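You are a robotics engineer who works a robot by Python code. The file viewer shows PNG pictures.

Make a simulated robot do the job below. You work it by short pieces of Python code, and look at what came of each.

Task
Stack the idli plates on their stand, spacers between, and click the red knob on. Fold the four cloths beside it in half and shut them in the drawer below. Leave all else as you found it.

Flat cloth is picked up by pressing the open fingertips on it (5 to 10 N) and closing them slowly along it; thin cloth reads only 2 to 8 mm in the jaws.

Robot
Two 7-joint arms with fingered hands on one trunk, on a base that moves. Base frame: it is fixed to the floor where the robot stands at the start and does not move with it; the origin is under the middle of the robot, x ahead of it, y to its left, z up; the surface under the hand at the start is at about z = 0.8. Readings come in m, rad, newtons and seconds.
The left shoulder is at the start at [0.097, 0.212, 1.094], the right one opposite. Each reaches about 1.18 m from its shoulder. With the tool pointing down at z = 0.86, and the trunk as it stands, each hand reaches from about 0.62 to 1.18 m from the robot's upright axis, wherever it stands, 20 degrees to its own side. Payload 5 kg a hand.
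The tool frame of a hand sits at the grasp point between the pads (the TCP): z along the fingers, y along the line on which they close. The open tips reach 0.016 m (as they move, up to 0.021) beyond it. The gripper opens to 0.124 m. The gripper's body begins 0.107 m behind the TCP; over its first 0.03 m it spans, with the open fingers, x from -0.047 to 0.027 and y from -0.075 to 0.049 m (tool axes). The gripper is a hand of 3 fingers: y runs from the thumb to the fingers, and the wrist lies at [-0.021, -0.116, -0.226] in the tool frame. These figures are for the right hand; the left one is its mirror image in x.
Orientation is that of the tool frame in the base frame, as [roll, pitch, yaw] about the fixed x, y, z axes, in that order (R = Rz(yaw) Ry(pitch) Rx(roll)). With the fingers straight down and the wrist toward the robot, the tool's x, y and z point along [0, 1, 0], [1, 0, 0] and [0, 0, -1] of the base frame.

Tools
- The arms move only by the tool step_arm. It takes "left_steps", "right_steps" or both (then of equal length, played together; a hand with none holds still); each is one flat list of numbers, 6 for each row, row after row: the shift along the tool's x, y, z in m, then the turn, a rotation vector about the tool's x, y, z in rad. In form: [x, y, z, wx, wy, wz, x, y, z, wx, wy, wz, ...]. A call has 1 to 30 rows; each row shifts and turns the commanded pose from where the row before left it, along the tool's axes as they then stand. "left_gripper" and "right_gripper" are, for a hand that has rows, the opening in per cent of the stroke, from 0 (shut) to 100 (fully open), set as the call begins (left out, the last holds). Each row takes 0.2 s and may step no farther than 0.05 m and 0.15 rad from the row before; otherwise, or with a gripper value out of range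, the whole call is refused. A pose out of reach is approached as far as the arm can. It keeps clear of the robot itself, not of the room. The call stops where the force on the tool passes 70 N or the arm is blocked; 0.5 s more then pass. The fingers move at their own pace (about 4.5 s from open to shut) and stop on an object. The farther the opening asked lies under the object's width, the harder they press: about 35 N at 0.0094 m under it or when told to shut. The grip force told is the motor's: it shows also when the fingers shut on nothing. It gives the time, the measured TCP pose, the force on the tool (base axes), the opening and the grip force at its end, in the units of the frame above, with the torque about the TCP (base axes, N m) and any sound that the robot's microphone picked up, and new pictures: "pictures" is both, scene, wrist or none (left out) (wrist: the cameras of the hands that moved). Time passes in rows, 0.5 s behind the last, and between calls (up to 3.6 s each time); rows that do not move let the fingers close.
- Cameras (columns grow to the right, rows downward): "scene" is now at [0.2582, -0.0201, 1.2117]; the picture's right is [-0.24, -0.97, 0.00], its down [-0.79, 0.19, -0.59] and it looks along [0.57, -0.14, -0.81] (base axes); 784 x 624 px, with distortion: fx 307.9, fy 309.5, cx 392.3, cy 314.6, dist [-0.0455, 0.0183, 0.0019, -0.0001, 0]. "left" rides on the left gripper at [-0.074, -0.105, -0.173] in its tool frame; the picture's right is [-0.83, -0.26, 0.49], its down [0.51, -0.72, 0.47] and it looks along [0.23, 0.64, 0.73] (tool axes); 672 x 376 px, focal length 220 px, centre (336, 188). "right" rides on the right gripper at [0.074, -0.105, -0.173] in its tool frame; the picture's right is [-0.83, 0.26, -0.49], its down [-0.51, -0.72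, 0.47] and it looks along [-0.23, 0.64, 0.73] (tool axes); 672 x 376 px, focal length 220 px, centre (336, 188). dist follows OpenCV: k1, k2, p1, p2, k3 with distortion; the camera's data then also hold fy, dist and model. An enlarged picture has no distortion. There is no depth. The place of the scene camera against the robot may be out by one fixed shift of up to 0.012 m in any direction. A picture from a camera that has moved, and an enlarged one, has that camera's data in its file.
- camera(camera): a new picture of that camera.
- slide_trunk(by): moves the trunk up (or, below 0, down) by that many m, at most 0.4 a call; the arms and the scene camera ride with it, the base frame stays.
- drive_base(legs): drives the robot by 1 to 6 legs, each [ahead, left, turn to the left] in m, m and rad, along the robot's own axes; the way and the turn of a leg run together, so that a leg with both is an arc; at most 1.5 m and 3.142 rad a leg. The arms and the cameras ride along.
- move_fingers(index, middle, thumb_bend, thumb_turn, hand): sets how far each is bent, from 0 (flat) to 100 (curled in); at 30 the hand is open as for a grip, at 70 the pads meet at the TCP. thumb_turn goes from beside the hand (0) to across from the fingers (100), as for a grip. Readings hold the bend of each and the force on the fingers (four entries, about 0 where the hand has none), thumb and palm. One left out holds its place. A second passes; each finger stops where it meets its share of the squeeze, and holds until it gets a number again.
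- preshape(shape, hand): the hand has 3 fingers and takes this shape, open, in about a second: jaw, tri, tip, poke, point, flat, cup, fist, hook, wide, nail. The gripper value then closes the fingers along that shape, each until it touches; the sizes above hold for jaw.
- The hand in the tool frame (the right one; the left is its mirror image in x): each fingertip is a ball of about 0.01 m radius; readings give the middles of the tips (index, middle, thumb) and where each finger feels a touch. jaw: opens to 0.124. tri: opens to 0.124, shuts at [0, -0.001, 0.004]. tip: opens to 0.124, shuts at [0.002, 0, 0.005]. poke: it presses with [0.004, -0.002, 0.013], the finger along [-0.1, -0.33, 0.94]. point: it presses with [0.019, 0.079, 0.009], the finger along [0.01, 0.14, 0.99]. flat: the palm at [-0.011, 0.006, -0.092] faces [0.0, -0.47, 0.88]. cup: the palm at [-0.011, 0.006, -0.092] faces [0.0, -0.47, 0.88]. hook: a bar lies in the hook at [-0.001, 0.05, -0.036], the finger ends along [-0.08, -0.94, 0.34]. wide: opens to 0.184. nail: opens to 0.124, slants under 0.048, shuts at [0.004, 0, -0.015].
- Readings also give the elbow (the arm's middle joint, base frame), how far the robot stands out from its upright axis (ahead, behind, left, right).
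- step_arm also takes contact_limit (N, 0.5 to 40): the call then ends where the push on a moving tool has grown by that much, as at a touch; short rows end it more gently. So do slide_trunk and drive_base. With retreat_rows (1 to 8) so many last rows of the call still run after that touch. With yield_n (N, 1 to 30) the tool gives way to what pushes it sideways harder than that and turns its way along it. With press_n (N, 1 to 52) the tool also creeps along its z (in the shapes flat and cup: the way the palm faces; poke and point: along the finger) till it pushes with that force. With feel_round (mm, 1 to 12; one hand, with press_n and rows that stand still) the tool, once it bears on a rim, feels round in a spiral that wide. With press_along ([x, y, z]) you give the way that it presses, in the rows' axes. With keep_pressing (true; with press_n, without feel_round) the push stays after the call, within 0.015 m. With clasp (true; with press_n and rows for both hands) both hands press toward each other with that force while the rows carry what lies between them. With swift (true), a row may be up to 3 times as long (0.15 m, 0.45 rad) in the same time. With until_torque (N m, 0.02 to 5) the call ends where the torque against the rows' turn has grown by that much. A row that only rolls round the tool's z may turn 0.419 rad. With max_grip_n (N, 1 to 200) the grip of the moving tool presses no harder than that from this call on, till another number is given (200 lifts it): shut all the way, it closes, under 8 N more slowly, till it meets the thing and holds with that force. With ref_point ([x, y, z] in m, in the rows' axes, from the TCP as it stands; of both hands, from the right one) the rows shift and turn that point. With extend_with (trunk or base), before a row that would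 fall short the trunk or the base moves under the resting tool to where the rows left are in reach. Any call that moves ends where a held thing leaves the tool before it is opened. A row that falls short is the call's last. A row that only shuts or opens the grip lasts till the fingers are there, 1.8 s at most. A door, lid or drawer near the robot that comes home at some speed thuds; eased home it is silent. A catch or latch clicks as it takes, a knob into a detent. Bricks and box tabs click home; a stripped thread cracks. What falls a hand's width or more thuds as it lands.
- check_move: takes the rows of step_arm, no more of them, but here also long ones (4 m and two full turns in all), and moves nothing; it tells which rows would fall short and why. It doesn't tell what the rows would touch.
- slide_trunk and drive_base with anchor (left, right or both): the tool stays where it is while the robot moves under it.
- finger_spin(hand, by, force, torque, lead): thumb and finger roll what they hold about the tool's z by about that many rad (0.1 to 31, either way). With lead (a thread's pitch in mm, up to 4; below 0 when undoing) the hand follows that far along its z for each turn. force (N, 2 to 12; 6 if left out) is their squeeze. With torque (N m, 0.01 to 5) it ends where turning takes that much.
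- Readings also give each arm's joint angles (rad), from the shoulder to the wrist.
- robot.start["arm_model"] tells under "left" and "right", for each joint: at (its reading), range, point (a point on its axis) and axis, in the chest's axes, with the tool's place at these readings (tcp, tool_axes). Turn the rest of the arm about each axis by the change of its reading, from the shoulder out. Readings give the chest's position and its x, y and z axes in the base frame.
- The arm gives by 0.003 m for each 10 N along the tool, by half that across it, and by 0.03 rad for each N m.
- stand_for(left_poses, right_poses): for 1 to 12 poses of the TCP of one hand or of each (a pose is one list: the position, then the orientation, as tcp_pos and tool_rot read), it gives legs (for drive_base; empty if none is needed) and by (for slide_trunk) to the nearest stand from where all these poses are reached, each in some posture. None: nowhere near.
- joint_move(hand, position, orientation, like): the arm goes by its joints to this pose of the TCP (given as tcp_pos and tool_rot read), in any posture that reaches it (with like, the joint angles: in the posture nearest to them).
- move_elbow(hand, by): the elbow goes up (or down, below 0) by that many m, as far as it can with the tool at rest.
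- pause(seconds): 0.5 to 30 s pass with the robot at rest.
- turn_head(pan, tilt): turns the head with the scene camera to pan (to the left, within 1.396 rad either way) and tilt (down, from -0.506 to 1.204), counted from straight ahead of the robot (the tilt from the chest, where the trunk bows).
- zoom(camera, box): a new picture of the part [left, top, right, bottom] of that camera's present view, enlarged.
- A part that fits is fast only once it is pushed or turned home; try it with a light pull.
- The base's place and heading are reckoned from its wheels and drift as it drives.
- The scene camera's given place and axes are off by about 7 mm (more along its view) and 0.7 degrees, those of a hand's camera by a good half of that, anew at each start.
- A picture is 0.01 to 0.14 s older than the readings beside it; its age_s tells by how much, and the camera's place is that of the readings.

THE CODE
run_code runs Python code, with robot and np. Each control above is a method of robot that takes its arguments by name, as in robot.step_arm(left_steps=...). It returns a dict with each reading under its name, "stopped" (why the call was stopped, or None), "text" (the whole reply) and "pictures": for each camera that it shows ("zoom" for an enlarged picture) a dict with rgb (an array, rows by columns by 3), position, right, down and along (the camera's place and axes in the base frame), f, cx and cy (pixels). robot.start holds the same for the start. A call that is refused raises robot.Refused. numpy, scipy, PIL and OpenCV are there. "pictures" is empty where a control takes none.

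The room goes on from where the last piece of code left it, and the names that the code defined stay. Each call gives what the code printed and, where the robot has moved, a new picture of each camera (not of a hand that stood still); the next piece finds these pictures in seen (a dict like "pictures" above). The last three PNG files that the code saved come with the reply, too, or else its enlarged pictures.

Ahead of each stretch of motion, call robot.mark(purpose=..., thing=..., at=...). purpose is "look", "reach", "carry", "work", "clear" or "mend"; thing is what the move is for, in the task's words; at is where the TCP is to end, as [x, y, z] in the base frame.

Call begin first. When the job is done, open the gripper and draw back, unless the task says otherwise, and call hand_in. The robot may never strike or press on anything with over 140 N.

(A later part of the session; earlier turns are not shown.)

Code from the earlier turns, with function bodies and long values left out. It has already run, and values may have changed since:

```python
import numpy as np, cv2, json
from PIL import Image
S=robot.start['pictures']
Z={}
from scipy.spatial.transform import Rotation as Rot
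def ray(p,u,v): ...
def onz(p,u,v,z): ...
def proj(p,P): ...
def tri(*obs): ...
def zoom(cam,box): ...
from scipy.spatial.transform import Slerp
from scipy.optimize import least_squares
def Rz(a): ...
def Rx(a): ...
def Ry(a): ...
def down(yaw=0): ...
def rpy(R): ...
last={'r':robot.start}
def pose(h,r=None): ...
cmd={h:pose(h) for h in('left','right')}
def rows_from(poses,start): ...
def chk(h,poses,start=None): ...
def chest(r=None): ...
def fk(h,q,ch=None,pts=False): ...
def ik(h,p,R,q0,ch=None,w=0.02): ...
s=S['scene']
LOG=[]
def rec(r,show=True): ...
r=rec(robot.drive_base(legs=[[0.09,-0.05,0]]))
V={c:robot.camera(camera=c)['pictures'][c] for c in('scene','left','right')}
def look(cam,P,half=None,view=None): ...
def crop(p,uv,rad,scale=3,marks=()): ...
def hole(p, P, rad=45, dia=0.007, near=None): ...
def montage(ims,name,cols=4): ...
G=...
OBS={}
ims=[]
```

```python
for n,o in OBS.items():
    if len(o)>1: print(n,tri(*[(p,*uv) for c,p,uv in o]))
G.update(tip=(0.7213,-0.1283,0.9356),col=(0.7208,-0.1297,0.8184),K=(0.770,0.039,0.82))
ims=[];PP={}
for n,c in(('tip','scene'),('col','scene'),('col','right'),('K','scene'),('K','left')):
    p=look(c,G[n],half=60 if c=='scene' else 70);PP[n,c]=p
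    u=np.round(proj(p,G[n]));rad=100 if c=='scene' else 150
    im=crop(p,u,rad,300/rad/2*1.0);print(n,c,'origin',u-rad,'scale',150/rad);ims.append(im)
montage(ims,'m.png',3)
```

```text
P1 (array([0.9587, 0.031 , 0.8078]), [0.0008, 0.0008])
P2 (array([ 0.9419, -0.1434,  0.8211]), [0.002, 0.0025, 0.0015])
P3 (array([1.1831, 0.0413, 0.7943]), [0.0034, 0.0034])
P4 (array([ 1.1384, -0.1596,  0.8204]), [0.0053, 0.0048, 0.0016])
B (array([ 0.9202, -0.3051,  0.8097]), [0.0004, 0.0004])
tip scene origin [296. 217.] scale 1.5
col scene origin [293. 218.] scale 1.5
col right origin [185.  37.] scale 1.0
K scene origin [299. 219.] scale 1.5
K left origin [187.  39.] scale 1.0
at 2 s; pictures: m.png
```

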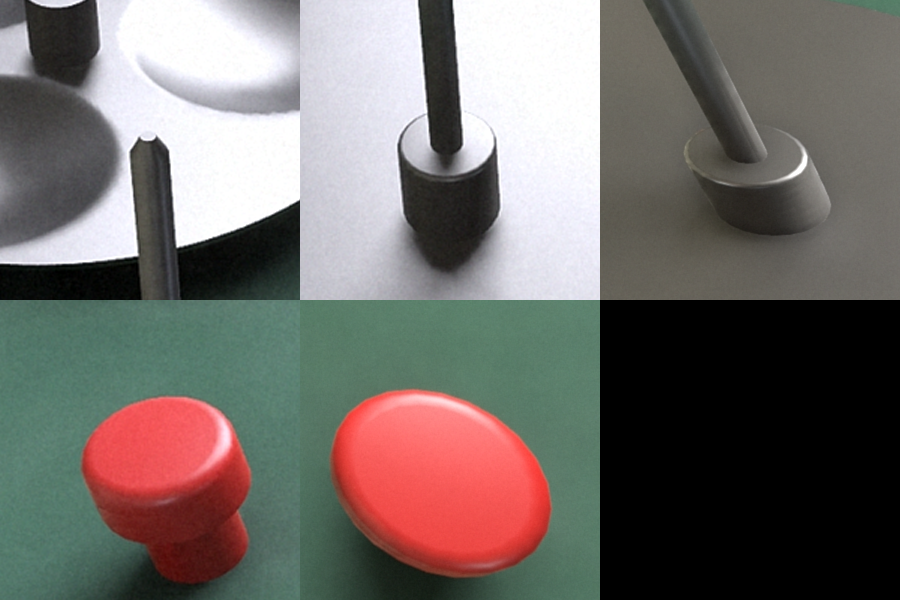

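```python
# observations: (point, cam, picture, uv, epoch, sigma_px)
O=[]
def add(n,c,p,uv,ep=1,sg=1.0): O.append((n,c,{k:v for k,v in p.items() if k!='rgb'},np.array(uv,float),ep,sg))
for n,o in OBS.items():
    for c,p,uv in o: add(n,c,p,uv,1,1.0 if not(n=='P4' and c=='right') else 2.5)
add('tip','scene',PP['tip','scene'],(296+148/1.5,217+135.5/1.5))
add('col','scene',PP['col','scene'],(293+147/1.5,218+145/1.5),1,1.5)
add('col','right',PP['col','right'],(185+146,37+155),1,2)
add('K','scene',PP['K','scene'],(299+159/1.5,219+148/1.5),1,2.5)
add('K','left',PP['K','left'],(187+140,39+176),1,4)
for n,c,p,uv in [('A','scene',Z['s1'],(184,580)),('A','left',Z['l1'],(343,288)),('A','right',Z['c'],(18,42)),('tip','scene',Z['s4'],(360,83)),('tip','right',Z['c'],(414,30)),('col','scene',Z['s4'],(367,407)),('col','right',Z['c'],(415,233)),
  ('P2','scene',Z['s4'],(280,64)),('P2','right',Z['c'],(598,122)),('P2','left',Z['l2'],(420,24)),('P2','right',Z['b'],(191,75)),('P1','scene',Z['s1'],(209,283)),('P1','left',Z['l2'],(178,183)),('P3','scene',Z['s1'],(179,139)),('P3','left',Z['l2'],(78,106)),('P4','scene',Z['s1'],(460,104)),('P4','right',Z['b'],(273,30)),('B','scene',Z['s4'],(657,63)),('B','right',Z['b'],(322,193))]:
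    if n not in('tip','col'):
        uv2=hole(p,G[n],rad=5,near=uv)
        print(n,c,uv,uv2)
        if np.linalg.norm(uv2-uv)<2.5: uv=uv2
    add(n,c,p,uv,0,1.0)
add('K','scene',Z['s1'],(214,467),0,2);add('K','left',Z['l1'],(252,78),0,2)
CAL={c:np.zeros(6) for c in('scene','left','right')}
def fix(p,c,cal=None,ex=None):
    e=(cal or CAL)[c];A=np.array([p['right'],p['down'],p['along']],float).T
    U,_,Vt=np.linalg.svd(A);A=U@Vt
    A2=A@Rot.from_rotvec(e[3:]).as_matrix();pos=p['position']+A@e[:3]
    if ex is not None:
        A2=Rot.from_rotvec(ex[3:]).as_matrix()@A2;pos=pos+ex[:3]
    q=dict(p);q.update(position=pos,right=A2[:,0],down=A2[:,1],along=A2[:,2]);return q
SAME=[('P1','P2'),('P1','P3'),('P1','P4'),('A','B'),('A','C')]
def bundle(show=True,sp=0.0012,sr=0.002):
    names=sorted({o[0] for o in O});cams=['scene','left','right']
    keys=sorted({(o[1],tuple(np.round(o[2]['position'],3))) for o in O})
    def unpack(x):
        P={n:x[3*i:3*i+3] for i,n in enumerate(names)};k=3*len(names)
        cal={c:x[k+6*i:k+6*i+6] for i,c in enumerate(cams)};k+=18
        dr=x[k:k+3];k+=3
        ex={kk:x[k+6*i:k+6*i+6] for i,kk in enumerate(keys)}
        return P,cal,dr,ex
    def f(x,rep=False):
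        P,cal,dr,ex=unpack(x);res=[]
        for n,c,p,uv,ep,sg in O:
            X=P[n]
            if ep==0: X=Rot.from_euler('z',dr[2]).apply(X)+np.r_[dr[:2],0]
            e=proj(fix(p,c,cal,ex[c,tuple(np.round(p['position'],3))]),X)-uv;res+=list(e/sg)
            if rep: print(n,c,ep,np.round(e,1))
        for c in cams:
            res+=list(cal[c][:3]/(0.005 if c=='scene' else 0.0035))+list(cal[c][3:]/(0.008 if c=='scene' else 0.006))
        res+=list(dr/[0.004,0.004,0.005])
        for kk in keys:
            s=0.3 if kk[0]=='scene' else 1
            res+=list(ex[kk][:3]/(sp*s))+list(ex[kk][3:]/(sr*s))
        for a,b in SAME:
            if a in P and b in P: res.append((P[a][2]-P[b][2])/0.0003)
        res+=list((P['tip'][:2]-P['col'][:2])/0.0003)
        return np.array(res)
    x0=np.r_[np.concatenate([G[n] for n in names]),np.zeros(21+6*len(keys))]
    s=least_squares(f,x0,x_scale=0.001,loss='soft_l1',f_scale=2)
    P,cal,dr,ex=unpack(s.x);cov=np.linalg.inv(s.jac.T@s.jac);sd=np.sqrt(np.diag(cov))
    if show:
        print('cost',s.cost,'n',len(O))
        for i,n in enumerate(names): print(n,P[n],'sd',sd[3*i:3*i+3])
        print(cal,dr)
    CAL.update(cal);G.update({n:P[n].copy() for n in names})
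    return P,ex,lambda:f(s.x,True)
P,EX,rep=bundle()
```

```text
A scene (184, 580) [182.971  580.9058]
A left (343, 288) [342.3528 288.0757]
A right (18, 42) [18.1279 41.8605]
P2 scene (280, 64) [279.1314  63.5474]
P2 right (598, 122) [599.  121.5]
P2 left (420, 24) [418.7879  24.3333]
P2 right (191, 75) [191.4783  73.087 ]
P1 scene (209, 283) [208.2615 282.7538]
P1 left (178, 183) [176.7895 182.5526]
P3 scene (179, 139) [178.5116 138.186 ]
P3 left (78, 106) [ 77.  105.5]
P4 scene (460, 104) [459.8205 103.9231]
P4 right (273, 30) [274.      28.6667]
B scene (657, 63) [657.0224  62.7164]
B right (322, 193) [321.4118 193.0588]
cost 9.129177239102471 n 39
A [0.7001 0.0628 0.8135] sd [0.0029 0.0032 0.0041]
B [ 0.9184 -0.3001  0.8135] sd [0.0045 0.0035 0.0041]
K [0.7664 0.0414 0.8259] sd [0.0032 0.0031 0.0041]
P1 [0.9395 0.0327 0.8265] sd [0.0045 0.0033 0.0041]
P2 [ 0.9366 -0.1394  0.8265] sd [0.0044 0.0029 0.004 ]
P3 [1.1285 0.0412 0.8265] sd [0.0066 0.0037 0.0041]
P4 [ 1.1276 -0.1556  0.8266] sd [0.0064 0.0034 0.0041]
col [ 0.7201 -0.1251  0.8211] sd [0.0029 0.0026 0.004 ]
tip [ 0.7201 -0.1251  0.939 ] sd [0.0029 0.0026 0.0032]
{'scene': array([ 0.0015,  0.006 , -0.0034,  0.009 , -0.0109,  0.006 ]), 'left': array([ 0.0036, -0.0009,  0.0025, -0.003 ,  0.0041,  0.0044]), 'right': array([-0.0002, -0.0048, -0.0019, -0.0019, -0.0062, -0.0026])} [ 0.0001 -0.0002  0.0002]
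at 2 s; pictures: none, as the robot has not moved
```

```python
robot.mark(purpose='reach',thing='idli plate',at=[0.94,0.033,0.826])
r=rec(robot.preshape(shape='tri',hand='left'))
print(r['left_fingertips'],r['left_bend'])
```

```text
t 2.7 stopped: None
left [0.8552, 0.1589, 0.8937] [-3.14, -0.007, 1.574] F [0.1, -0.1, -0.1] M [0.01, 0.0, 0.0] w 0.1221 g 0.0 ff [0.1, 0.1, 0.1, 0.0, 0.0, 0.1]
right [0.696, -0.4066, 0.9071] [3.14, 0.003, 1.567] F [0.1, -0.1, 0.1] M [0.01, 0.03, 0.0] w 0.1238 g 0.0 ff [0.0, 0.1, 0.0, 0.1, 0.0, 0.1]
{'robot x, y, heading': [0.0886, -0.0491, -0.005], 'chest position': [0.1714, -0.05, 1.1063]}
[[-0.0115, 0.0714, 0.0042], [0.013, 0.0709, 0.0055], [0.0001, -0.0719, 0.002]] [31.0, 30.0, 30.0, 97.0]
at 3 s; pictures: scene
```

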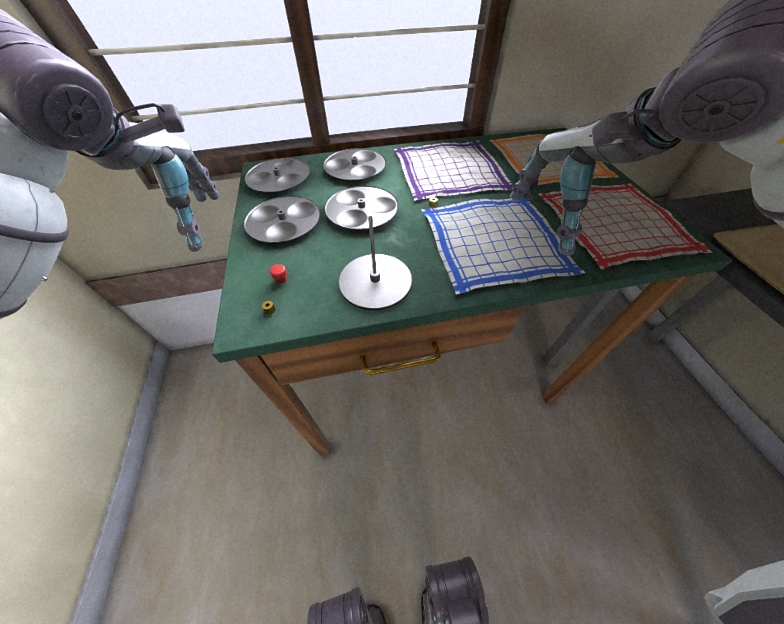

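```python
robot.mark(purpose='reach',thing='spacer',at=[0.918,-0.30,0.815])
r=rec(robot.preshape(shape='tri',hand='right'))
print(r['right_fingertips'],r['right_bend'])
def projN(p,Pn):
    q=Pn-p['position'];zc=q@p['along'];x=(q@p['right'])/zc;y=(q@p['down'])/zc
    if 'dist' in p and p.get('dist') is not None and np.any(p['dist']):
        k1,k2,p1,p2,k3=p['dist']; r2=x*x+y*y; k=1+k1*r2+k2*r2*r2+k3*r2**3
        x,y=x*k+2*p1*x*y+p2*(r2+2*x*x), y*k+p1*(r2+2*y*y)+2*p2*x*y
    u=p['cx']+p['f']*x;v=p['cy']+p.get('fy',p['f'])*y
    u=np.where(zc>0,u,-1e4)
    return u,v
def ortho(p,c,xr,yr,z,res=0.001,grid=0.05,gain=1.0):
    q=fix(p,c)
    xs=np.arange(xr[1],xr[0],-res);ys=np.arange(yr[1],yr[0],-res)
    X,Y=np.meshgrid(xs,ys,indexing='ij')
    u,v=projN(q,np.stack([X,Y,np.full_like(X,z)],-1))
    o=cv2.remap(np.ascontiguousarray(p['rgb']),u.astype(np.float32),v.astype(np.float32),cv2.INTER_LINEAR)
    o=np.clip(o.astype(float)*gain,0,255).astype(np.uint8)
    if grid:
        o2=o.copy()
        for x in np.arange(np.ceil(xr[0]/grid)*grid,xr[1],grid):
            i=int(round((xr[1]-x)/res));cv2.line(o2,(0,i),(o.shape[1],i),(0,255,255),1)
        for y in np.arange(np.ceil(yr[0]/grid)*grid,yr[1],grid):
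            j=int(round((yr[1]-y)/res));cv2.line(o2,(j,0),(j,o.shape[0]),(0,255,255),1)
        o=cv2.addWeighted(o,0.7,o2,0.3,0)
        for x in np.arange(np.ceil(xr[0]/grid)*grid,xr[1],grid):
            cv2.putText(o,'%.2f'%x,(0,int(round((xr[1]-x)/res))-2),0,0.38,(255,255,0),1)
        for y in np.arange(np.ceil(yr[0]/grid)*grid,yr[1],grid):
            cv2.putText(o,'%.2f'%y,(int(round((yr[1]-y)/res))+2,10),0,0.38,(255,255,0),1)
    return o
pz=zoom('scene',[385,120,720,310])
Image.fromarray(ortho(pz,'scene',(0.6,1.25),(-0.88,-0.2),0.798,0.0008)).save('o1.png')
pr=zoom('right',[200,60,400,200])
Image.fromarray(ortho(pr,'right',(0.84,1.0),(-0.40,-0.22),0.798,0.0003,0.02)).save('o2.png')
```

```text
t 3.6 stopped: None
left [0.8552, 0.1589, 0.8937] [-3.14, -0.007, 1.574] F [0.1, 0.1, -0.1] M [-0.02, 0.01, -0.02] w 0.1221 g 0.1 ff [0.2, 0.1, 0.0, 0.0, 0.0, 0.0]
right [0.696, -0.4065, 0.9071] [3.14, 0.003, 1.567] F [0.0, -0.2, -0.1] M [0.03, -0.01, 0.01] w 0.1224 g 0.0 ff [0.0, 0.0, 0.0, 0.0, 0.1, 0.1]
{'robot x, y, heading': [0.0886, -0.0491, -0.005], 'chest position': [0.1715, -0.05, 1.1063]}
[[0.0118, 0.0715, 0.0037], [-0.0118, 0.0718, 0.0051], [-0.0004, -0.0723, 0.0019]] [31.0, 30.0, 30.0, 97.0]
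at 4 s; pictures: scene, o1.png, o2.png
```

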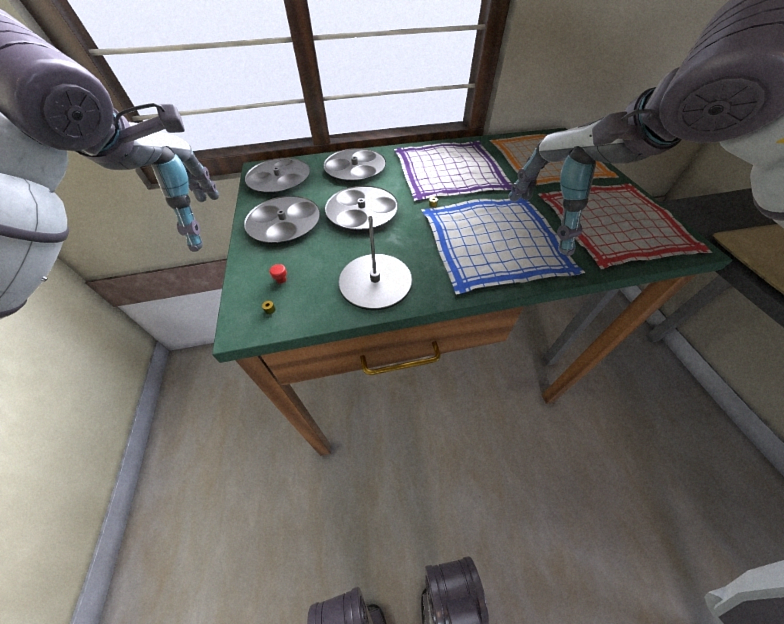

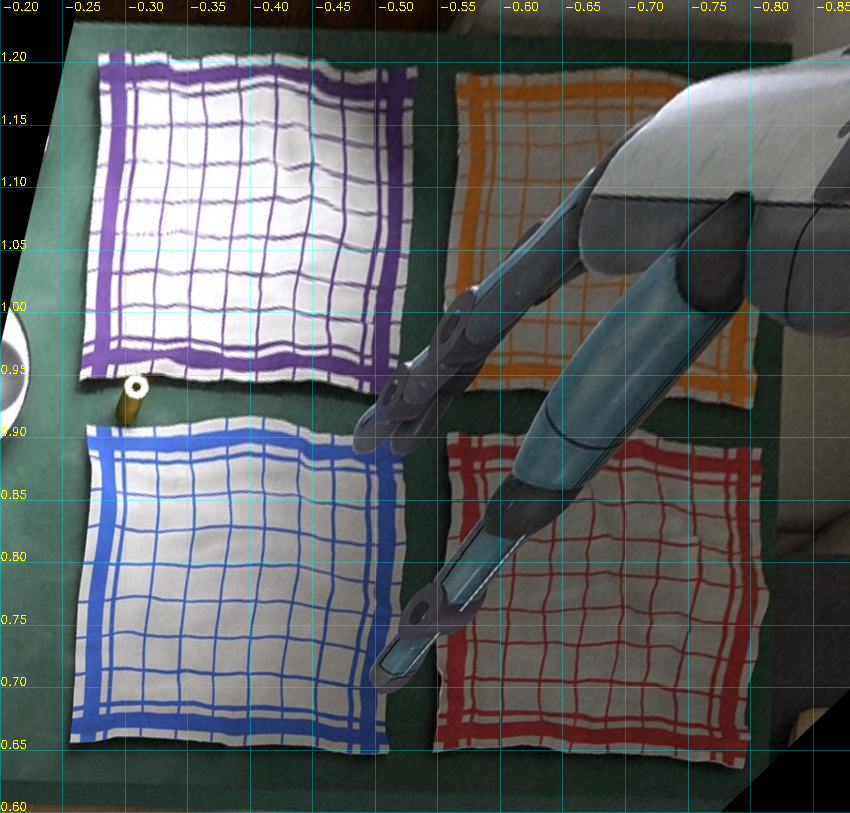

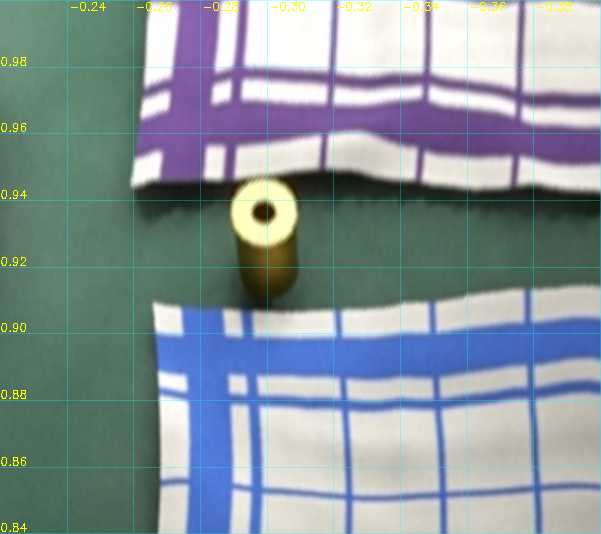

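```python
def dense(start,wps,blend=0.04):
    W=[start]+[(np.array(p,float),R) for p,R in wps]
    P=[w[0] for w in W];n=len(W)
    pts=[(P[0],0.)]
    for i in range(1,n-1):
        a,b=P[i-1]-P[i],P[i+1]-P[i];la,lb=np.linalg.norm(a),np.linalg.norm(b)
        if la<1e-6 or lb<1e-6: pts.append((P[i],float(i)));continue
        ra=min(blend,la*(0.5 if i>1 else 0.6));rb=min(blend,lb*(0.5 if i<n-2 else 0.6))
        A,B=P[i]+a/la*ra,P[i]+b/lb*rb
        for t in np.linspace(0,1,12):
            pts.append(((1-t)**2*A+2*t*(1-t)*P[i]+t*t*B,(1-t)**2*(i-ra/la)+2*t*(1-t)*i+t*t*(i+rb/lb)))
    pts.append((P[-1],float(n-1)))
    X=[];U=[]
    for (a,u),(b,v) in zip(pts[:-1],pts[1:]):
        for t in np.linspace(0,1,12,endpoint=False): X.append(a+(b-a)*t);U.append(u+(v-u)*t)
    X.append(pts[-1][0]);U.append(pts[-1][1]);X=np.array(X);U=np.clip(np.array(U),0,n-1)
    sl=Slerp(np.arange(n),Rot.from_matrix([w[1] for w in W]));Q=sl(U)
    dl=np.linalg.norm(np.diff(X,axis=0),axis=1);da=(Q[:-1].inv()*Q[1:]).magnitude()
    return X,U,sl,dl,da
def plan(start,wps,v=0.04,w=0.125,n=None,blend=0.04,nmin=2):
    X,U,sl,dl,da=dense(start,wps,blend)
    c=np.r_[0,np.cumsum(np.maximum(dl/v,da/w)+1e-9)];L=c[-1]
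    def prof(N):
        t=(np.arange(N)+0.5);s=np.minimum(1,np.minimum(t/2.0,(N-t)/2.5)+0.1);return s
    if n is None:
        n=nmin
        while prof(n).sum()<L: n+=1
        return n
    s=np.cumsum(prof(n));s=s/s[-1]*L
    return [(np.array([np.interp(k,c,X[:,j]) for j in range(3)]),sl(float(np.interp(k,c,U))).as_matrix()) for k in s]
def go(left=None,right=None,lg=None,rg=None,v=0.04,w=0.125,blend=0.04,hold=0,nmin=2,dry=False,show=True,**kw):
    H={h:x for h,x in(('left',left),('right',right)) if x is not None}
    N=max(plan(cmd[h],x,v,w,None,blend,nmin) for h,x in H.items())
    PS={h:plan(cmd[h],x,v,w,N,blend) for h,x in H.items()}
    for h in PS: PS[h]+= [PS[h][-1]]*hold
    RW={h:rows_from(PS[h],cmd[h]) for h in PS};N+=hold
    if N>30: raise ValueError('too many rows %d'%N)
    a={h+'_steps':RW[h] for h in PS}
    if dry:
        print(N,robot.check_move(**a)['text'].split('\n')[0:2]);return PS
    if lg is not None: a['left_gripper']=lg
    if rg is not None: a['right_gripper']=rg
    r=robot.step_arm(**a,**kw);rec(r,show)
    for h in PS:
        m=pose(h);cmd[h]=PS[h][-1]
        e=m[0]-cmd[h][0];er=Rot.from_matrix(m[1]@cmd[h][1].T).as_rotvec()
        if show: print(' ',h,'rows',N,'err',e,er,'q',r[h+'_joint angles'],'elbow',r[h+'_elbow'])
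        if r['stopped'] or np.linalg.norm(e)>0.01: cmd[h]=m
    return r
cmd={h:pose(h) for h in('left','right')}
YL,YR=-15,-10
robot.mark(purpose='reach',thing='idli plate and spacer',at=[0.9395,0.0327,0.875])
L=[((0.9395,0.0327,0.875),down(YL))];Rr=[((0.918,-0.300,0.865),down(YR))]
go(L,Rr,dry=True)
r=go(L,Rr,lg=30,rg=30,v=0.025)
print(r['left_fingertips'],r['right_fingertips'])
```

```text
9 ['every row is in reach', 'left fingertips at the last pose, as now bent (base frame): [[1.004, 0.003, 0.871], [1.011, 0.026, 0.87], [0.869, 0.052, 0.873]]']
t 6.4 stopped: None
left [0.9394, 0.0329, 0.8748] [3.141, 0.0, 1.311] F [0.0, 0.2, -0.1] M [-0.05, -0.01, -0.03] w 0.0372 g 0.1 ff [0.1, 0.0, 0.0, 0.0, 0.0, 0.0]
right [0.9185, -0.2998, 0.866] [3.14, 0.002, 1.394] F [-0.2, 0.3, 0.3] M [-0.05, -0.02, -0.03] w 0.0375 g 0.0 ff [0.0, 0.0, 0.1, 0.0, 0.0, 0.0]
{"left joints allow a turn about the tool's z of": [3.316, -2.618], "right joints allow a turn about the tool's z of": [5.411, -0.698], 'robot x, y, heading': [0.0886, -0.0491, -0.005], 'chest position': [0.1711, -0.0501, 1.1071]}
  left rows 12 err [-0.0001  0.0002 -0.0002] [-0.0002 -0.0006  0.002 ] q [1.651, 0.511, -0.785, 1.737, 0.75, -1.55, 0.557] elbow [0.5679, 0.374, 0.8951]
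  right rows 12 err [0.0005 0.0002 0.001 ] [-0.0022 -0.0012 -0.0023] q [1.545, 0.719, -0.674, 1.843, -2.494, 1.662, -2.325] elbow [0.5029, -0.56, 0.891]
[[-0.0125, 0.0271, 0.0052], [0.0119, 0.0286, 0.0059], [0.0004, -0.0291, 0.0037]] [[0.0119, 0.0277, 0.0055], [-0.0137, 0.0282, 0.0051], [-0.0003, -0.0304, 0.0039]]
at 6 s; pictures: scene, right, left
```

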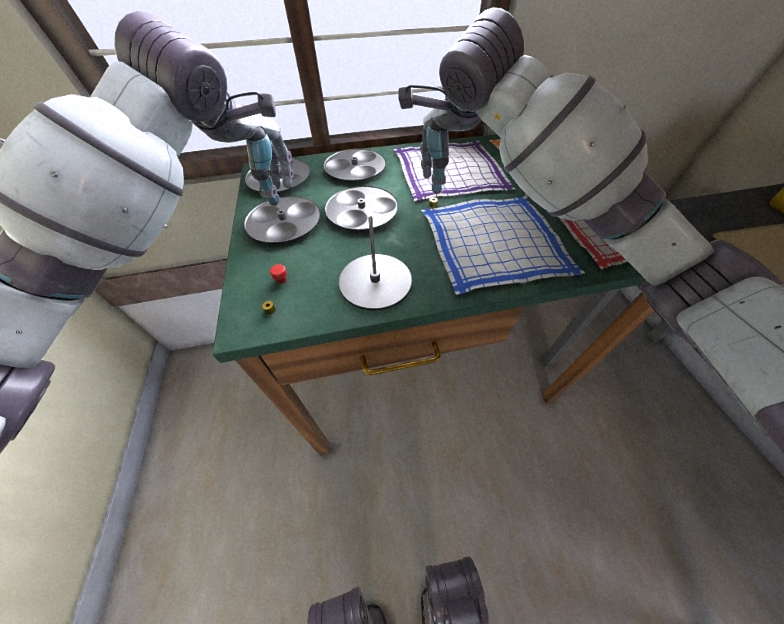

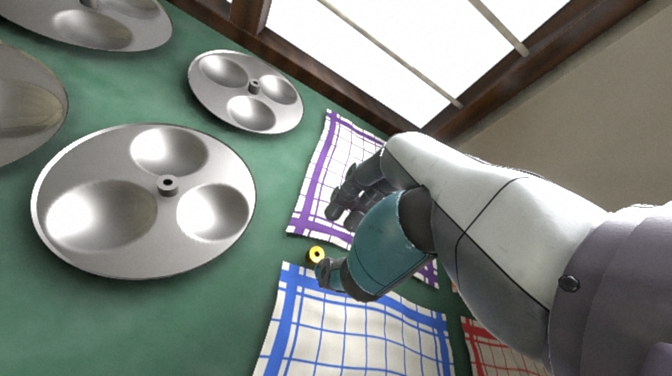

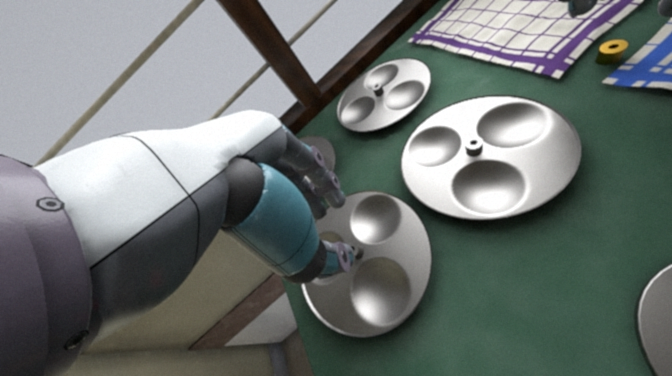

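```python
def refresh(cams=('scene','left','right')):
    for c in cams: V[c]=robot.camera(camera=c)['pictures'][c]
def obs_holes(lst,rad=30,commit=True):
    ims=[];out=[]
    for n,c in lst:
        p=look(c,G[n]);q=fix(p,c);uv=hole(q,G[n],rad=rad);out.append((n,c,p,uv))
        im=crop(p,proj(q,G[n]),60,2,[uv]);cv2.putText(im,n+c,(3,14),0,0.5,(255,255,0),1);ims.append(im)
        print(n,c,uv-proj(q,G[n]))
    montage(ims,'m.png',5);return out
refresh()
out=obs_holes([('P1','left'),('P2','left'),('P4','left'),('B','left'),('B','right'),('P2','right'),('P4','right'),('P1','scene'),('B','scene'),('P2','scene')])
```

```text
P1 left [12.3381 -2.0606]
P2 left [5.4119 1.9532]
P4 left [1.8837 1.7972]
B left [ 3.0235 -0.8958]
B right [-3.3793  9.9993]
P2 right [-1.1719 14.2878]
P4 right [-1.6307  9.7106]
P1 scene [1.14   0.1215]
B scene [0.2537 0.5635]
P2 scene [0.9215 0.7462]
at 6 s; pictures: m.png
```

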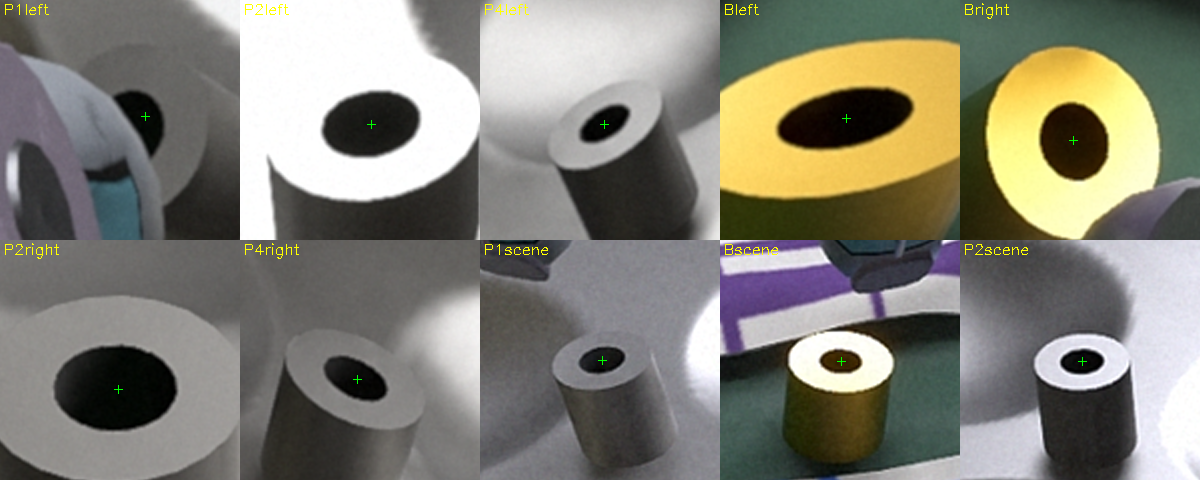

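```python
for n,c,p,uv in out:
    if (n,c)==('P1','left'): add(n,c,p,proj(fix(p,c),G[n])+[6.5,3],1,2.5)
    else: add(n,c,p,uv,1,1.0)
P,EX,rep=bundle()
def tips(h,r=None):
    r=r or last['r'];p,R=pose(h,r);return [p+R@np.array(t) for t in r[h+'_fingertips']]
def draw_balls(p,c,Ps,rad=0.01,col=(0,255,0),gain=1.0):
    q=fix(p,c);im=np.clip(p['rgb']*gain,0,255).astype(np.uint8).copy()
    for X in Ps:
        d=X-q['position'];d/=np.linalg.norm(d);a=np.cross(d,[0,0.1,1]);a/=np.linalg.norm(a);b=np.cross(d,a)
        pts=np.array([proj(q,X+rad*(np.cos(t)*a+np.sin(t)*b)) for t in np.linspace(0,2*np.pi,40)])
        cv2.polylines(im,[np.round(pts*16).astype(np.int32)],True,col,1,cv2.LINE_AA,4)
    return im
ims=[]
for h,c in(('left','left'),('right','right'),('left','scene'),('right','scene')):
    p=look(c,pose(h)[0],half=90 if c!='scene' else 60)
    im=draw_balls(p,c,tips(h),gain=1.3)
    ims.append(im if c!='scene' else im[130:130+376,56:56+672])
montage(ims,'m.png',2)
```

```text
cost 10.476306900575619 n 49
A [0.6992 0.0627 0.8135] sd [0.0025 0.0027 0.0029]
B [ 0.9169 -0.2993  0.8135] sd [0.0028 0.0025 0.0029]
K [0.7653 0.0413 0.8259] sd [0.0026 0.0026 0.003 ]
P1 [0.938  0.0325 0.8264] sd [0.0029 0.0027 0.003 ]
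P2 [ 0.9349 -0.1391  0.8264] sd [0.0027 0.0025 0.0029]
P3 [1.126  0.041  0.8264] sd [0.0037 0.0031 0.003 ]
P4 [ 1.1251 -0.1552  0.8264] sd [0.0034 0.0028 0.003 ]
col [ 0.7191 -0.1248  0.8213] sd [0.0024 0.0023 0.003 ]
tip [ 0.7191 -0.1248  0.9389] sd [0.0024 0.0023 0.0027]
{'scene': array([ 0.0012,  0.0059, -0.003 ,  0.0079, -0.0106,  0.0055]), 'left': array([ 0.0038, -0.0006,  0.0023, -0.0041,  0.005 ,  0.0062]), 'right': array([-0.0008, -0.0055, -0.0024, -0.0033, -0.0065, -0.0041])} [-0.0001 -0.0001  0.0003]
at 6 s; pictures: m.png
```

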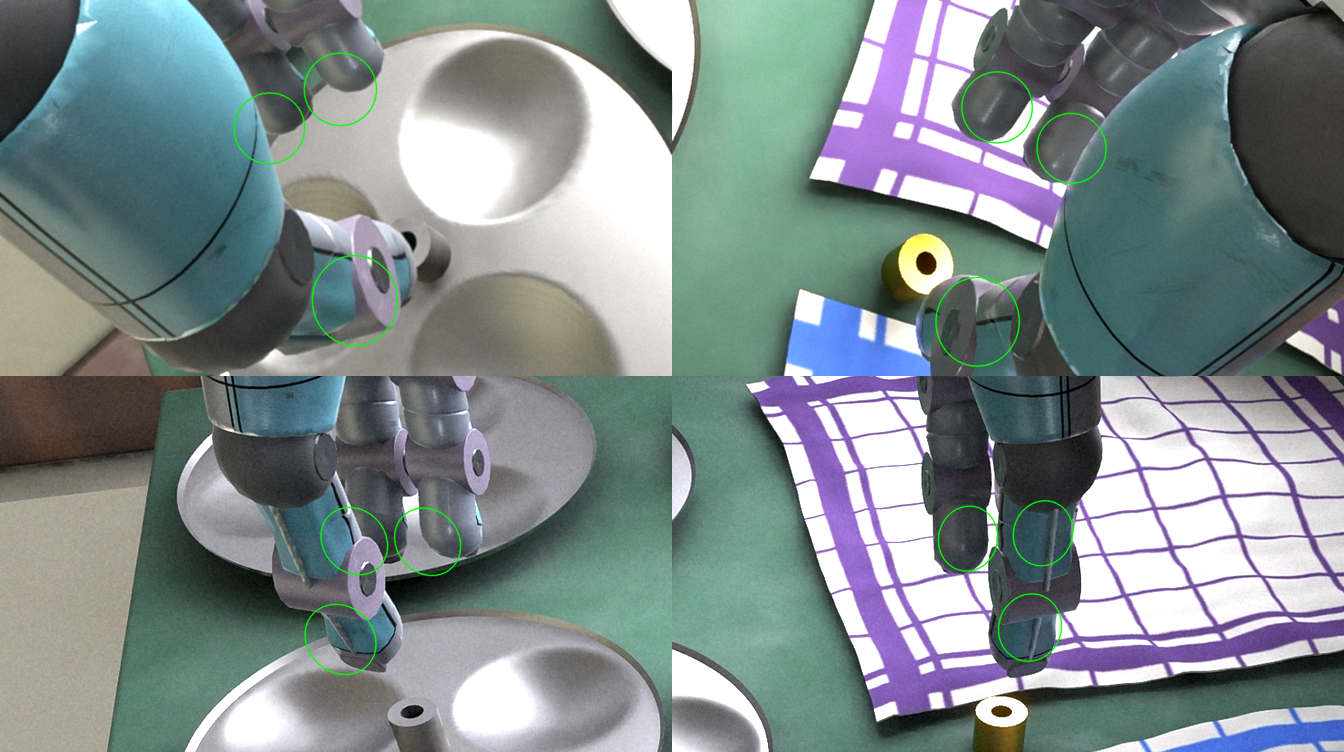

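```python
ims=[];FT=[]
for h,c in(('left','left'),('right','right'),('left','scene'),('right','scene')):
    T=tips(h);p=look(c,(T[0]+T[1])/2,half=56 if c!='scene' else 60)
    u=np.round(proj(p,(T[0]+T[1])/2));rad=160 if c!='scene' else 100;sc=250/rad
    q=dict(p);q['rgb']=(255*(p['rgb']/255.)**0.7).astype(np.uint8)
    im=crop(q,u,rad,sc);FT.append((h,c,p,u-rad,sc,T));ims.append(im)
    print(h,c,'r10mm px',0.01*p['f']/((T[0]-p['position'])@p['along'])*sc)
montage(ims,'m.png',2)
```

```text
left left r10mm px 90.22561702988948
right right r10mm px 89.17912634628053
left scene r10mm px 78.65513627502202
right scene r10mm px 74.14622873696803
at 6 s; pictures: m.png
```

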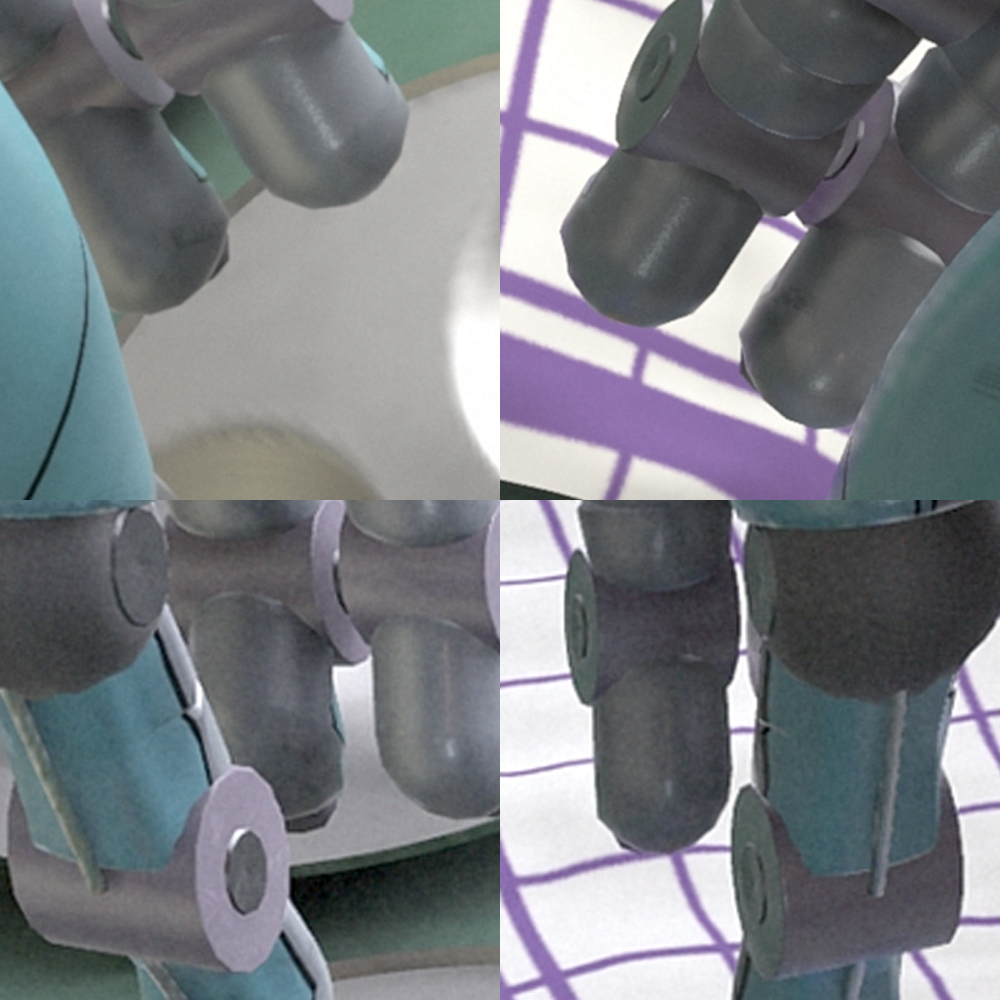

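```python
FO=[] # hand, cam, picture, uv, told tip, key of hand camera pose, R
def hkey(h): return (h,tuple(np.round(V[h]['position'],3)))
def addtip(h,c,p,uv,T,sg=3): FO.append((h,c,{k:v for k,v in p.items() if k!='rgb'},np.array(uv,float),T,hkey(h),pose(h)[1],sg))
for (h,c,p,o,sc,T),L in zip(FT,[[(325,127),(148,232)],[(143,243),(323,346)],[(452,245),(280,248)],[(161,282)]]):
    for i,uv in enumerate(L): addtip(h,c,p,o+np.array(uv)/sc,T[i],3 if c!='scene' else 2)
ARM={h:np.zeros(6) for h in('left','right')}
def bundle(show=True,sp=0.0012,sr=0.002):
    names=sorted({o[0] for o in O});cams=['scene','left','right']
    kf=lambda c,p:(c,tuple(np.round(p['position'],3)))
    keys=sorted({kf(o[1],o[2]) for o in O}|{kf(o[1],o[2]) for o in FO}|{o[5] for o in FO})
    def unpack(x):
        P={n:x[3*i:3*i+3] for i,n in enumerate(names)};k=3*len(names)
        cal={c:x[k+6*i:k+6*i+6] for i,c in enumerate(cams)};k+=18
        dr=x[k:k+3];k+=3
        arm={'left':x[k:k+6],'right':x[k+6:k+12],'scene':np.zeros(6)};k+=12
        vo=x[k:k+3];k+=3
        ex={kk:x[k+6*i:k+6*i+6] for i,kk in enumerate(keys)}
        return P,cal,dr,arm,vo,ex
    def f(x,rep=False):
        P,cal,dr,arm,vo,ex=unpack(x);res=[]
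        for n,c,p,uv,ep,sg in O:
            X=P[n]
            if ep==0: X=X+np.array([dr[0]-dr[2]*X[1],dr[1]+dr[2]*X[0],0])
            e=proj(fix(p,c,cal,ex[kf(c,p)]+arm[c]),X)-uv;res+=list(e/sg)
            if rep: print(n,c,ep,np.round(e,1))
        for h,c,p,uv,T,hk,R,sg in FO:
            e6=ex[hk]+arm[h];X=T+R@(vo*[1 if h=='right' else -1,1,1])
            X=X+e6[:3]+np.cross(e6[3:],X-np.array(hk[1]))
            e=proj(fix(p,c,cal,ex[kf(c,p)]+arm[c]),X)-uv;res+=list(e/sg)
            if rep: print('tip',h,c,np.round(e,1))
        for c in cams:
            res+=list(cal[c][:3]/(0.006 if c=='scene' else 0.004))+list(cal[c][3:]/(0.008 if c=='scene' else 0.006))
        for h in('left','right'): res+=list(arm[h][:3]/0.0025)+list(arm[h][3:]/0.004)
        res+=list(dr/[0.004,0.004,0.005])+list(vo/0.0012)
        for kk in keys:
            s=0.3 if kk[0]=='scene' else 1
            res+=list(ex[kk][:3]/(sp*s))+list(ex[kk][3:]/(sr*s))
        for a,b in SAME:
            if a in P and b in P: res.append((P[a][2]-P[b][2])/0.0003)
        res+=list((P['tip'][:2]-P['col'][:2])/0.0003)
        return np.array(res)
    x0=np.r_[np.concatenate([G[n] for n in names]),CAL['scene'],CAL['left'],CAL['right'],np.zeros(3),ARM['left'],ARM['right'],np.zeros(3+6*len(keys))]
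    s=least_squares(f,x0,x_scale=0.001,max_nfev=12,ftol=1e-4)
    P,cal,dr,arm,vo,ex=unpack(s.x);sd=np.sqrt(np.diag(np.linalg.inv(s.jac.T@s.jac)))
    if show:
        print('cost',s.cost,'n',len(O))
        for i,n in enumerate(names): print(n,P[n],'sd',sd[3*i:3*i+3])
        print(cal,dr,'\narm',arm,'vo',vo)
    CAL.update(cal);G.update({n:P[n].copy() for n in names});ARM.update(arm)
    return P,ex,lambda:f(s.x,True)
P,EX,rep=bundle()
def toff(h):
    e=ARM[h]+EX.get(hkey(h),0);return e[:3]+np.cross(e[3:],pose(h)[0]-V[h]['position'])
print('true-told',toff('left'),toff('right'))
print('left target',G['P1']-toff('left'),'right target',G['B']-toff('right'))
```

```text
cost 17.13717300543668 n 49
A [0.6972 0.0642 0.8139] sd [0.0023 0.0021 0.0023]
B [ 0.9163 -0.2974  0.814 ] sd [0.0024 0.0021 0.0023]
K [0.7635 0.043  0.8263] sd [0.0023 0.0021 0.0024]
P1 [0.9361 0.0347 0.8267] sd [0.0024 0.0021 0.0023]
P2 [ 0.9337 -0.1369  0.8267] sd [0.0023 0.0019 0.0023]
P3 [1.1239 0.0438 0.8267] sd [0.003  0.0023 0.0023]
P4 [ 1.1238 -0.1524  0.8267] sd [0.0028 0.0022 0.0023]
col [ 0.7178 -0.1234  0.8218] sd [0.0022 0.0019 0.0023]
tip [ 0.7178 -0.1233  0.9396] sd [0.0022 0.0019 0.0022]
{'scene': array([ 0.0011,  0.0065, -0.0048,  0.0071, -0.0118,  0.0024]), 'left': array([ 0.0018,  0.0056,  0.0009, -0.0067,  0.0029,  0.0028]), 'right': array([ 0.0015, -0.0065, -0.0031, -0.0009, -0.004 , -0.0054])} [-0.      0.0001  0.0004] 
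arm {'left': array([ 0.0025, -0.0028,  0.0009, -0.0012,  0.0004, -0.0017]), 'right': array([-0.0012,  0.0027, -0.0009,  0.0012,  0.004 ,  0.0022]), 'scene': array([0., 0., 0., 0., 0., 0.])} vo [0.0012 0.0004 0.0002]
true-told [ 0.0026 -0.0039  0.0012] [-0.0015  0.0039 -0.0011]
left target [0.9336 0.0386 0.8255] right target [ 0.9178 -0.3013  0.8151]
at 6 s; pictures: none, as the robot has not moved
```

```python
HOLD={'left':np.array([-0.0005,0.002,0]),'right':np.array([-0.0005,0.002,0])}
def grasp_pose(h,n,yaw,dz,off=None):
    R=down(yaw);return G[n]-(toff(h) if off is None else off)-R@HOLD[h]+[0,0,dz],R
gl=grasp_pose('left','P1',YL,0.0035);gr=grasp_pose('right','B',YR,0.004)
print(gl[0],gr[0])
robot.mark(purpose='reach',thing='idli plate and spacer',at=gl[0].tolist())
r=go([(gl[0]+[0,0,0.02],gl[1]),gl],[(gr[0]+[0,0,0.02],gr[1]),gr],lg=22,rg=23,v=0.012,contact_limit=5)
refresh()
ims=[]
for h,c,n in(('left','left','P1'),('right','right','B'),('left','scene','P1'),('right','scene','B')):
    p=look(c,G[n],half=56 if c!='scene' else 60);im=p['rgb']
    ims.append(im if c!='scene' else im[110:110+376,56:56+672])
montage(ims,'m.png',2)
print(r['left_fingertips'],r['right_fingertips'])
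```

```text
[0.9318 0.0396 0.829 ] [ 0.9159 -0.3004  0.8191]
t 8.8 stopped: None
left [0.9313, 0.0391, 0.8292] [3.14, 0.0, 1.311] F [0.2, 0.1, 0.2] M [-0.01, 0.05, -0.01] w 0.0263 g 0.1 ff [0.0, 0.0, 0.1, 0.0, 0.0, 0.0]
right [0.9158, -0.3002, 0.8193] [3.138, 0.002, 1.394] F [-0.3, 0.2, 0.0] M [-0.04, -0.04, -0.02] w 0.0283 g 0.0 ff [0.0, 0.0, 0.1, 0.0, 0.0, 0.0]
{"left joints allow a turn about the tool's z of": [3.316, -2.443], "right joints allow a turn about the tool's z of": [5.411, -0.698], 'robot x, y, heading': [0.0886, -0.0491, -0.005], 'chest position': [0.1716, -0.0501, 1.1062]}
  left rows 6 err [-0.0005 -0.0005  0.0002] [-0.0004 -0.0015  0.002 ] q [1.59, 0.543, -0.806, 1.759, 0.723, -1.491, 0.569] elbow [0.5501, 0.3869, 0.8741]
  right rows 6 err [-0.0001  0.0002  0.0002] [-0.0026 -0.0032 -0.0023] q [1.485, 0.735, -0.7, 1.845, -2.527, 1.592, -2.304] elbow [0.486, -0.565, 0.874]
[[-0.014, 0.024, 0.0045], [0.0115, 0.0229, 0.0045], [-0.0004, -0.0238, 0.0036]] [[0.012, 0.0238, 0.0043], [-0.0128, 0.0226, 0.0054], [0.0003, -0.0249, 0.004]]
at 9 s; pictures: scene, right, left, m.png
```

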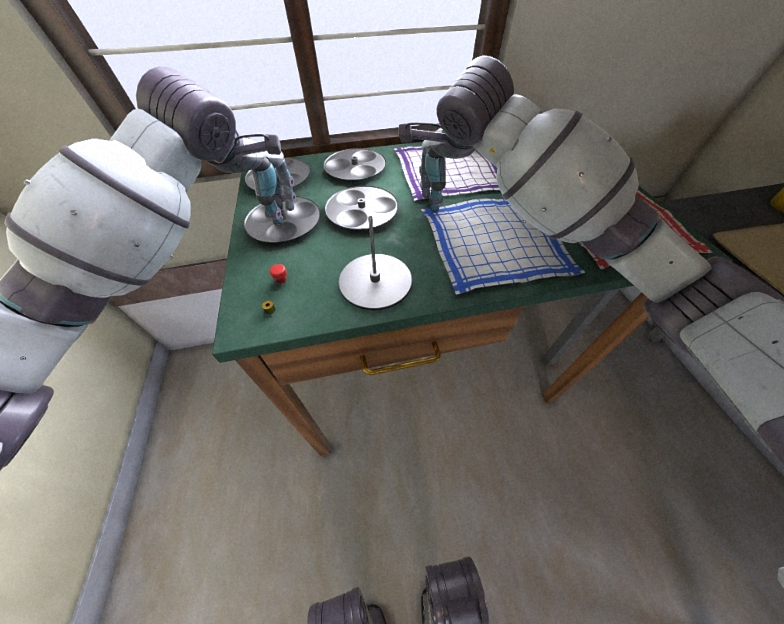

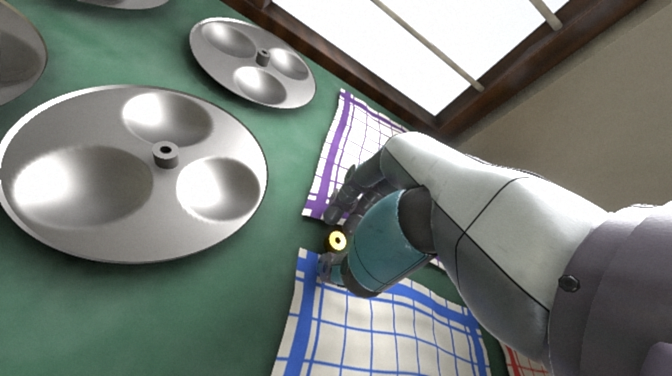

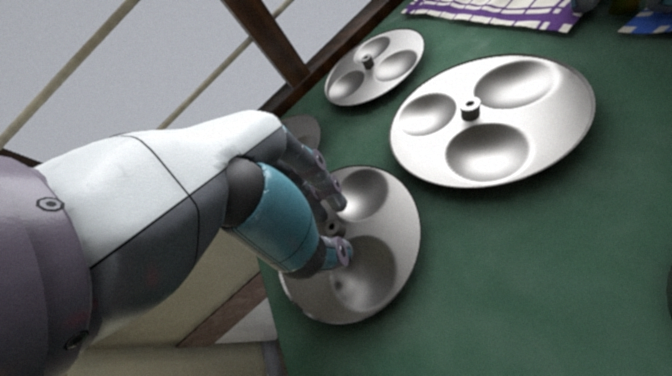

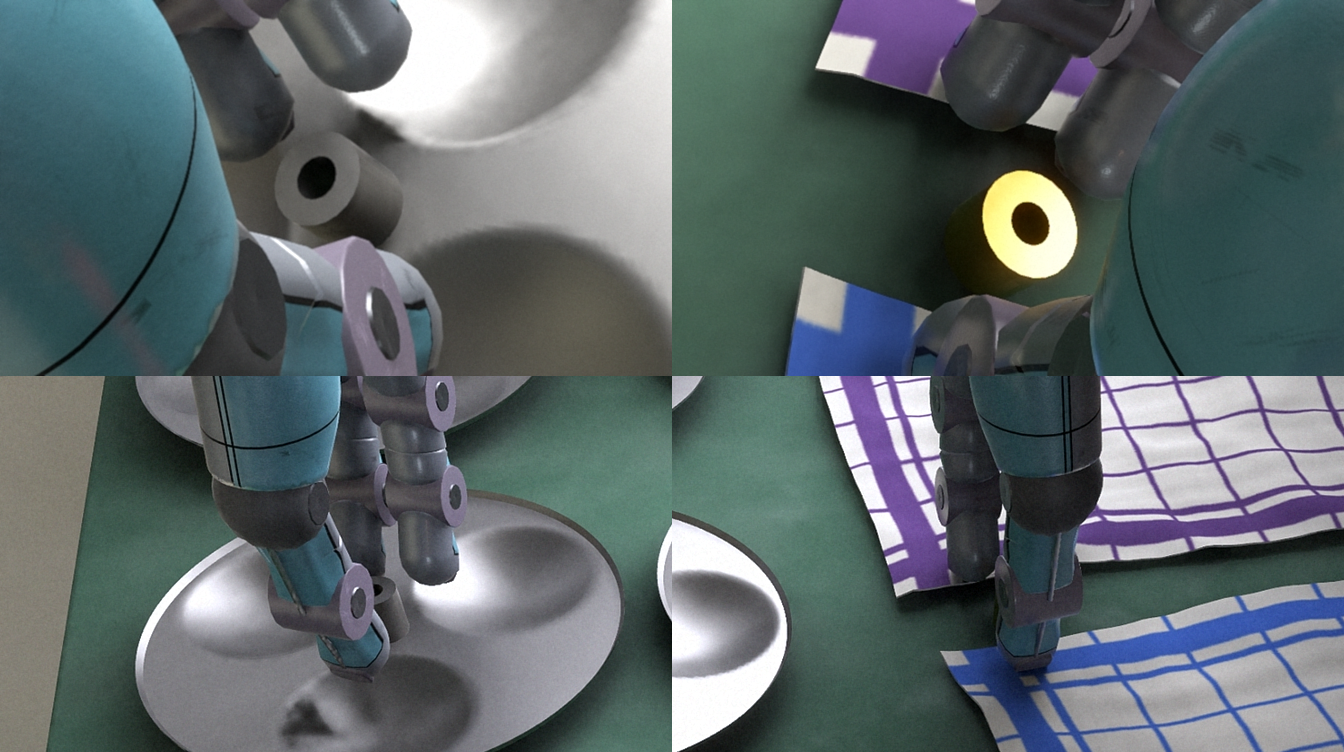

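```python
out=obs_holes([('P1','left'),('P2','left'),('P4','left'),('B','right'),('P2','right'),('P4','right')])
for n,c,p,uv in out: add(n,c,p,uv,1,1.0)
P,EX,rep=bundle()
for h,n in(('left','P1'),('right','B')):
    p,R=pose(h);print(h,toff(h),'top of part in tool',R.T@(G[n]-p-toff(h)))
```

```text
P1 left [-7.8469 28.781 ]
P2 left [-6.7941 29.4617]
P4 left [-5.7674 18.9645]
B right [26.4899 -0.0205]
P2 right [47.3327  3.361 ]
P4 right [26.5701  4.5496]
cost 17.881706688098447 n 55
A [0.6973 0.064  0.8139] sd [0.0022 0.0021 0.0022]
B [ 0.916  -0.2974  0.8139] sd [0.0022 0.002  0.0022]
K [0.7635 0.0428 0.8262] sd [0.0022 0.002  0.0023]
P1 [0.9361 0.0344 0.8266] sd [0.0023 0.002  0.0022]
P2 [ 0.9335 -0.1371  0.8267] sd [0.0022 0.0019 0.0022]
P3 [1.1236 0.0434 0.8266] sd [0.0028 0.0022 0.0023]
P4 [ 1.1235 -0.1527  0.8266] sd [0.0026 0.0021 0.0023]
col [ 0.7177 -0.1234  0.8219] sd [0.0022 0.0019 0.0023]
tip [ 0.7177 -0.1234  0.9396] sd [0.0022 0.0019 0.0022]
{'scene': array([ 0.001 ,  0.0063, -0.0045,  0.0069, -0.0116,  0.0028]), 'left': array([ 0.0019,  0.0056,  0.0011, -0.0064,  0.0028,  0.003 ]), 'right': array([ 0.0013, -0.0066, -0.0032, -0.0011, -0.0037, -0.0053])} [-0.0001  0.0001  0.0004] 
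arm {'left': array([ 0.0025, -0.0031,  0.001 , -0.0015,  0.0006, -0.002 ]), 'right': array([-0.0012,  0.0029, -0.0009,  0.001 ,  0.004 ,  0.0021]), 'scene': array([0., 0., 0., 0., 0., 0.])} vo [0.0013 0.0004 0.0001]
left [ 0.0024 -0.0041  0.001 ] top of part in tool [0.0001 0.0024 0.0036]
right [-0.0013  0.0042 -0.001 ] top of part in tool [-0.0011  0.0018  0.0043]
at 9 s; pictures: m.png
```

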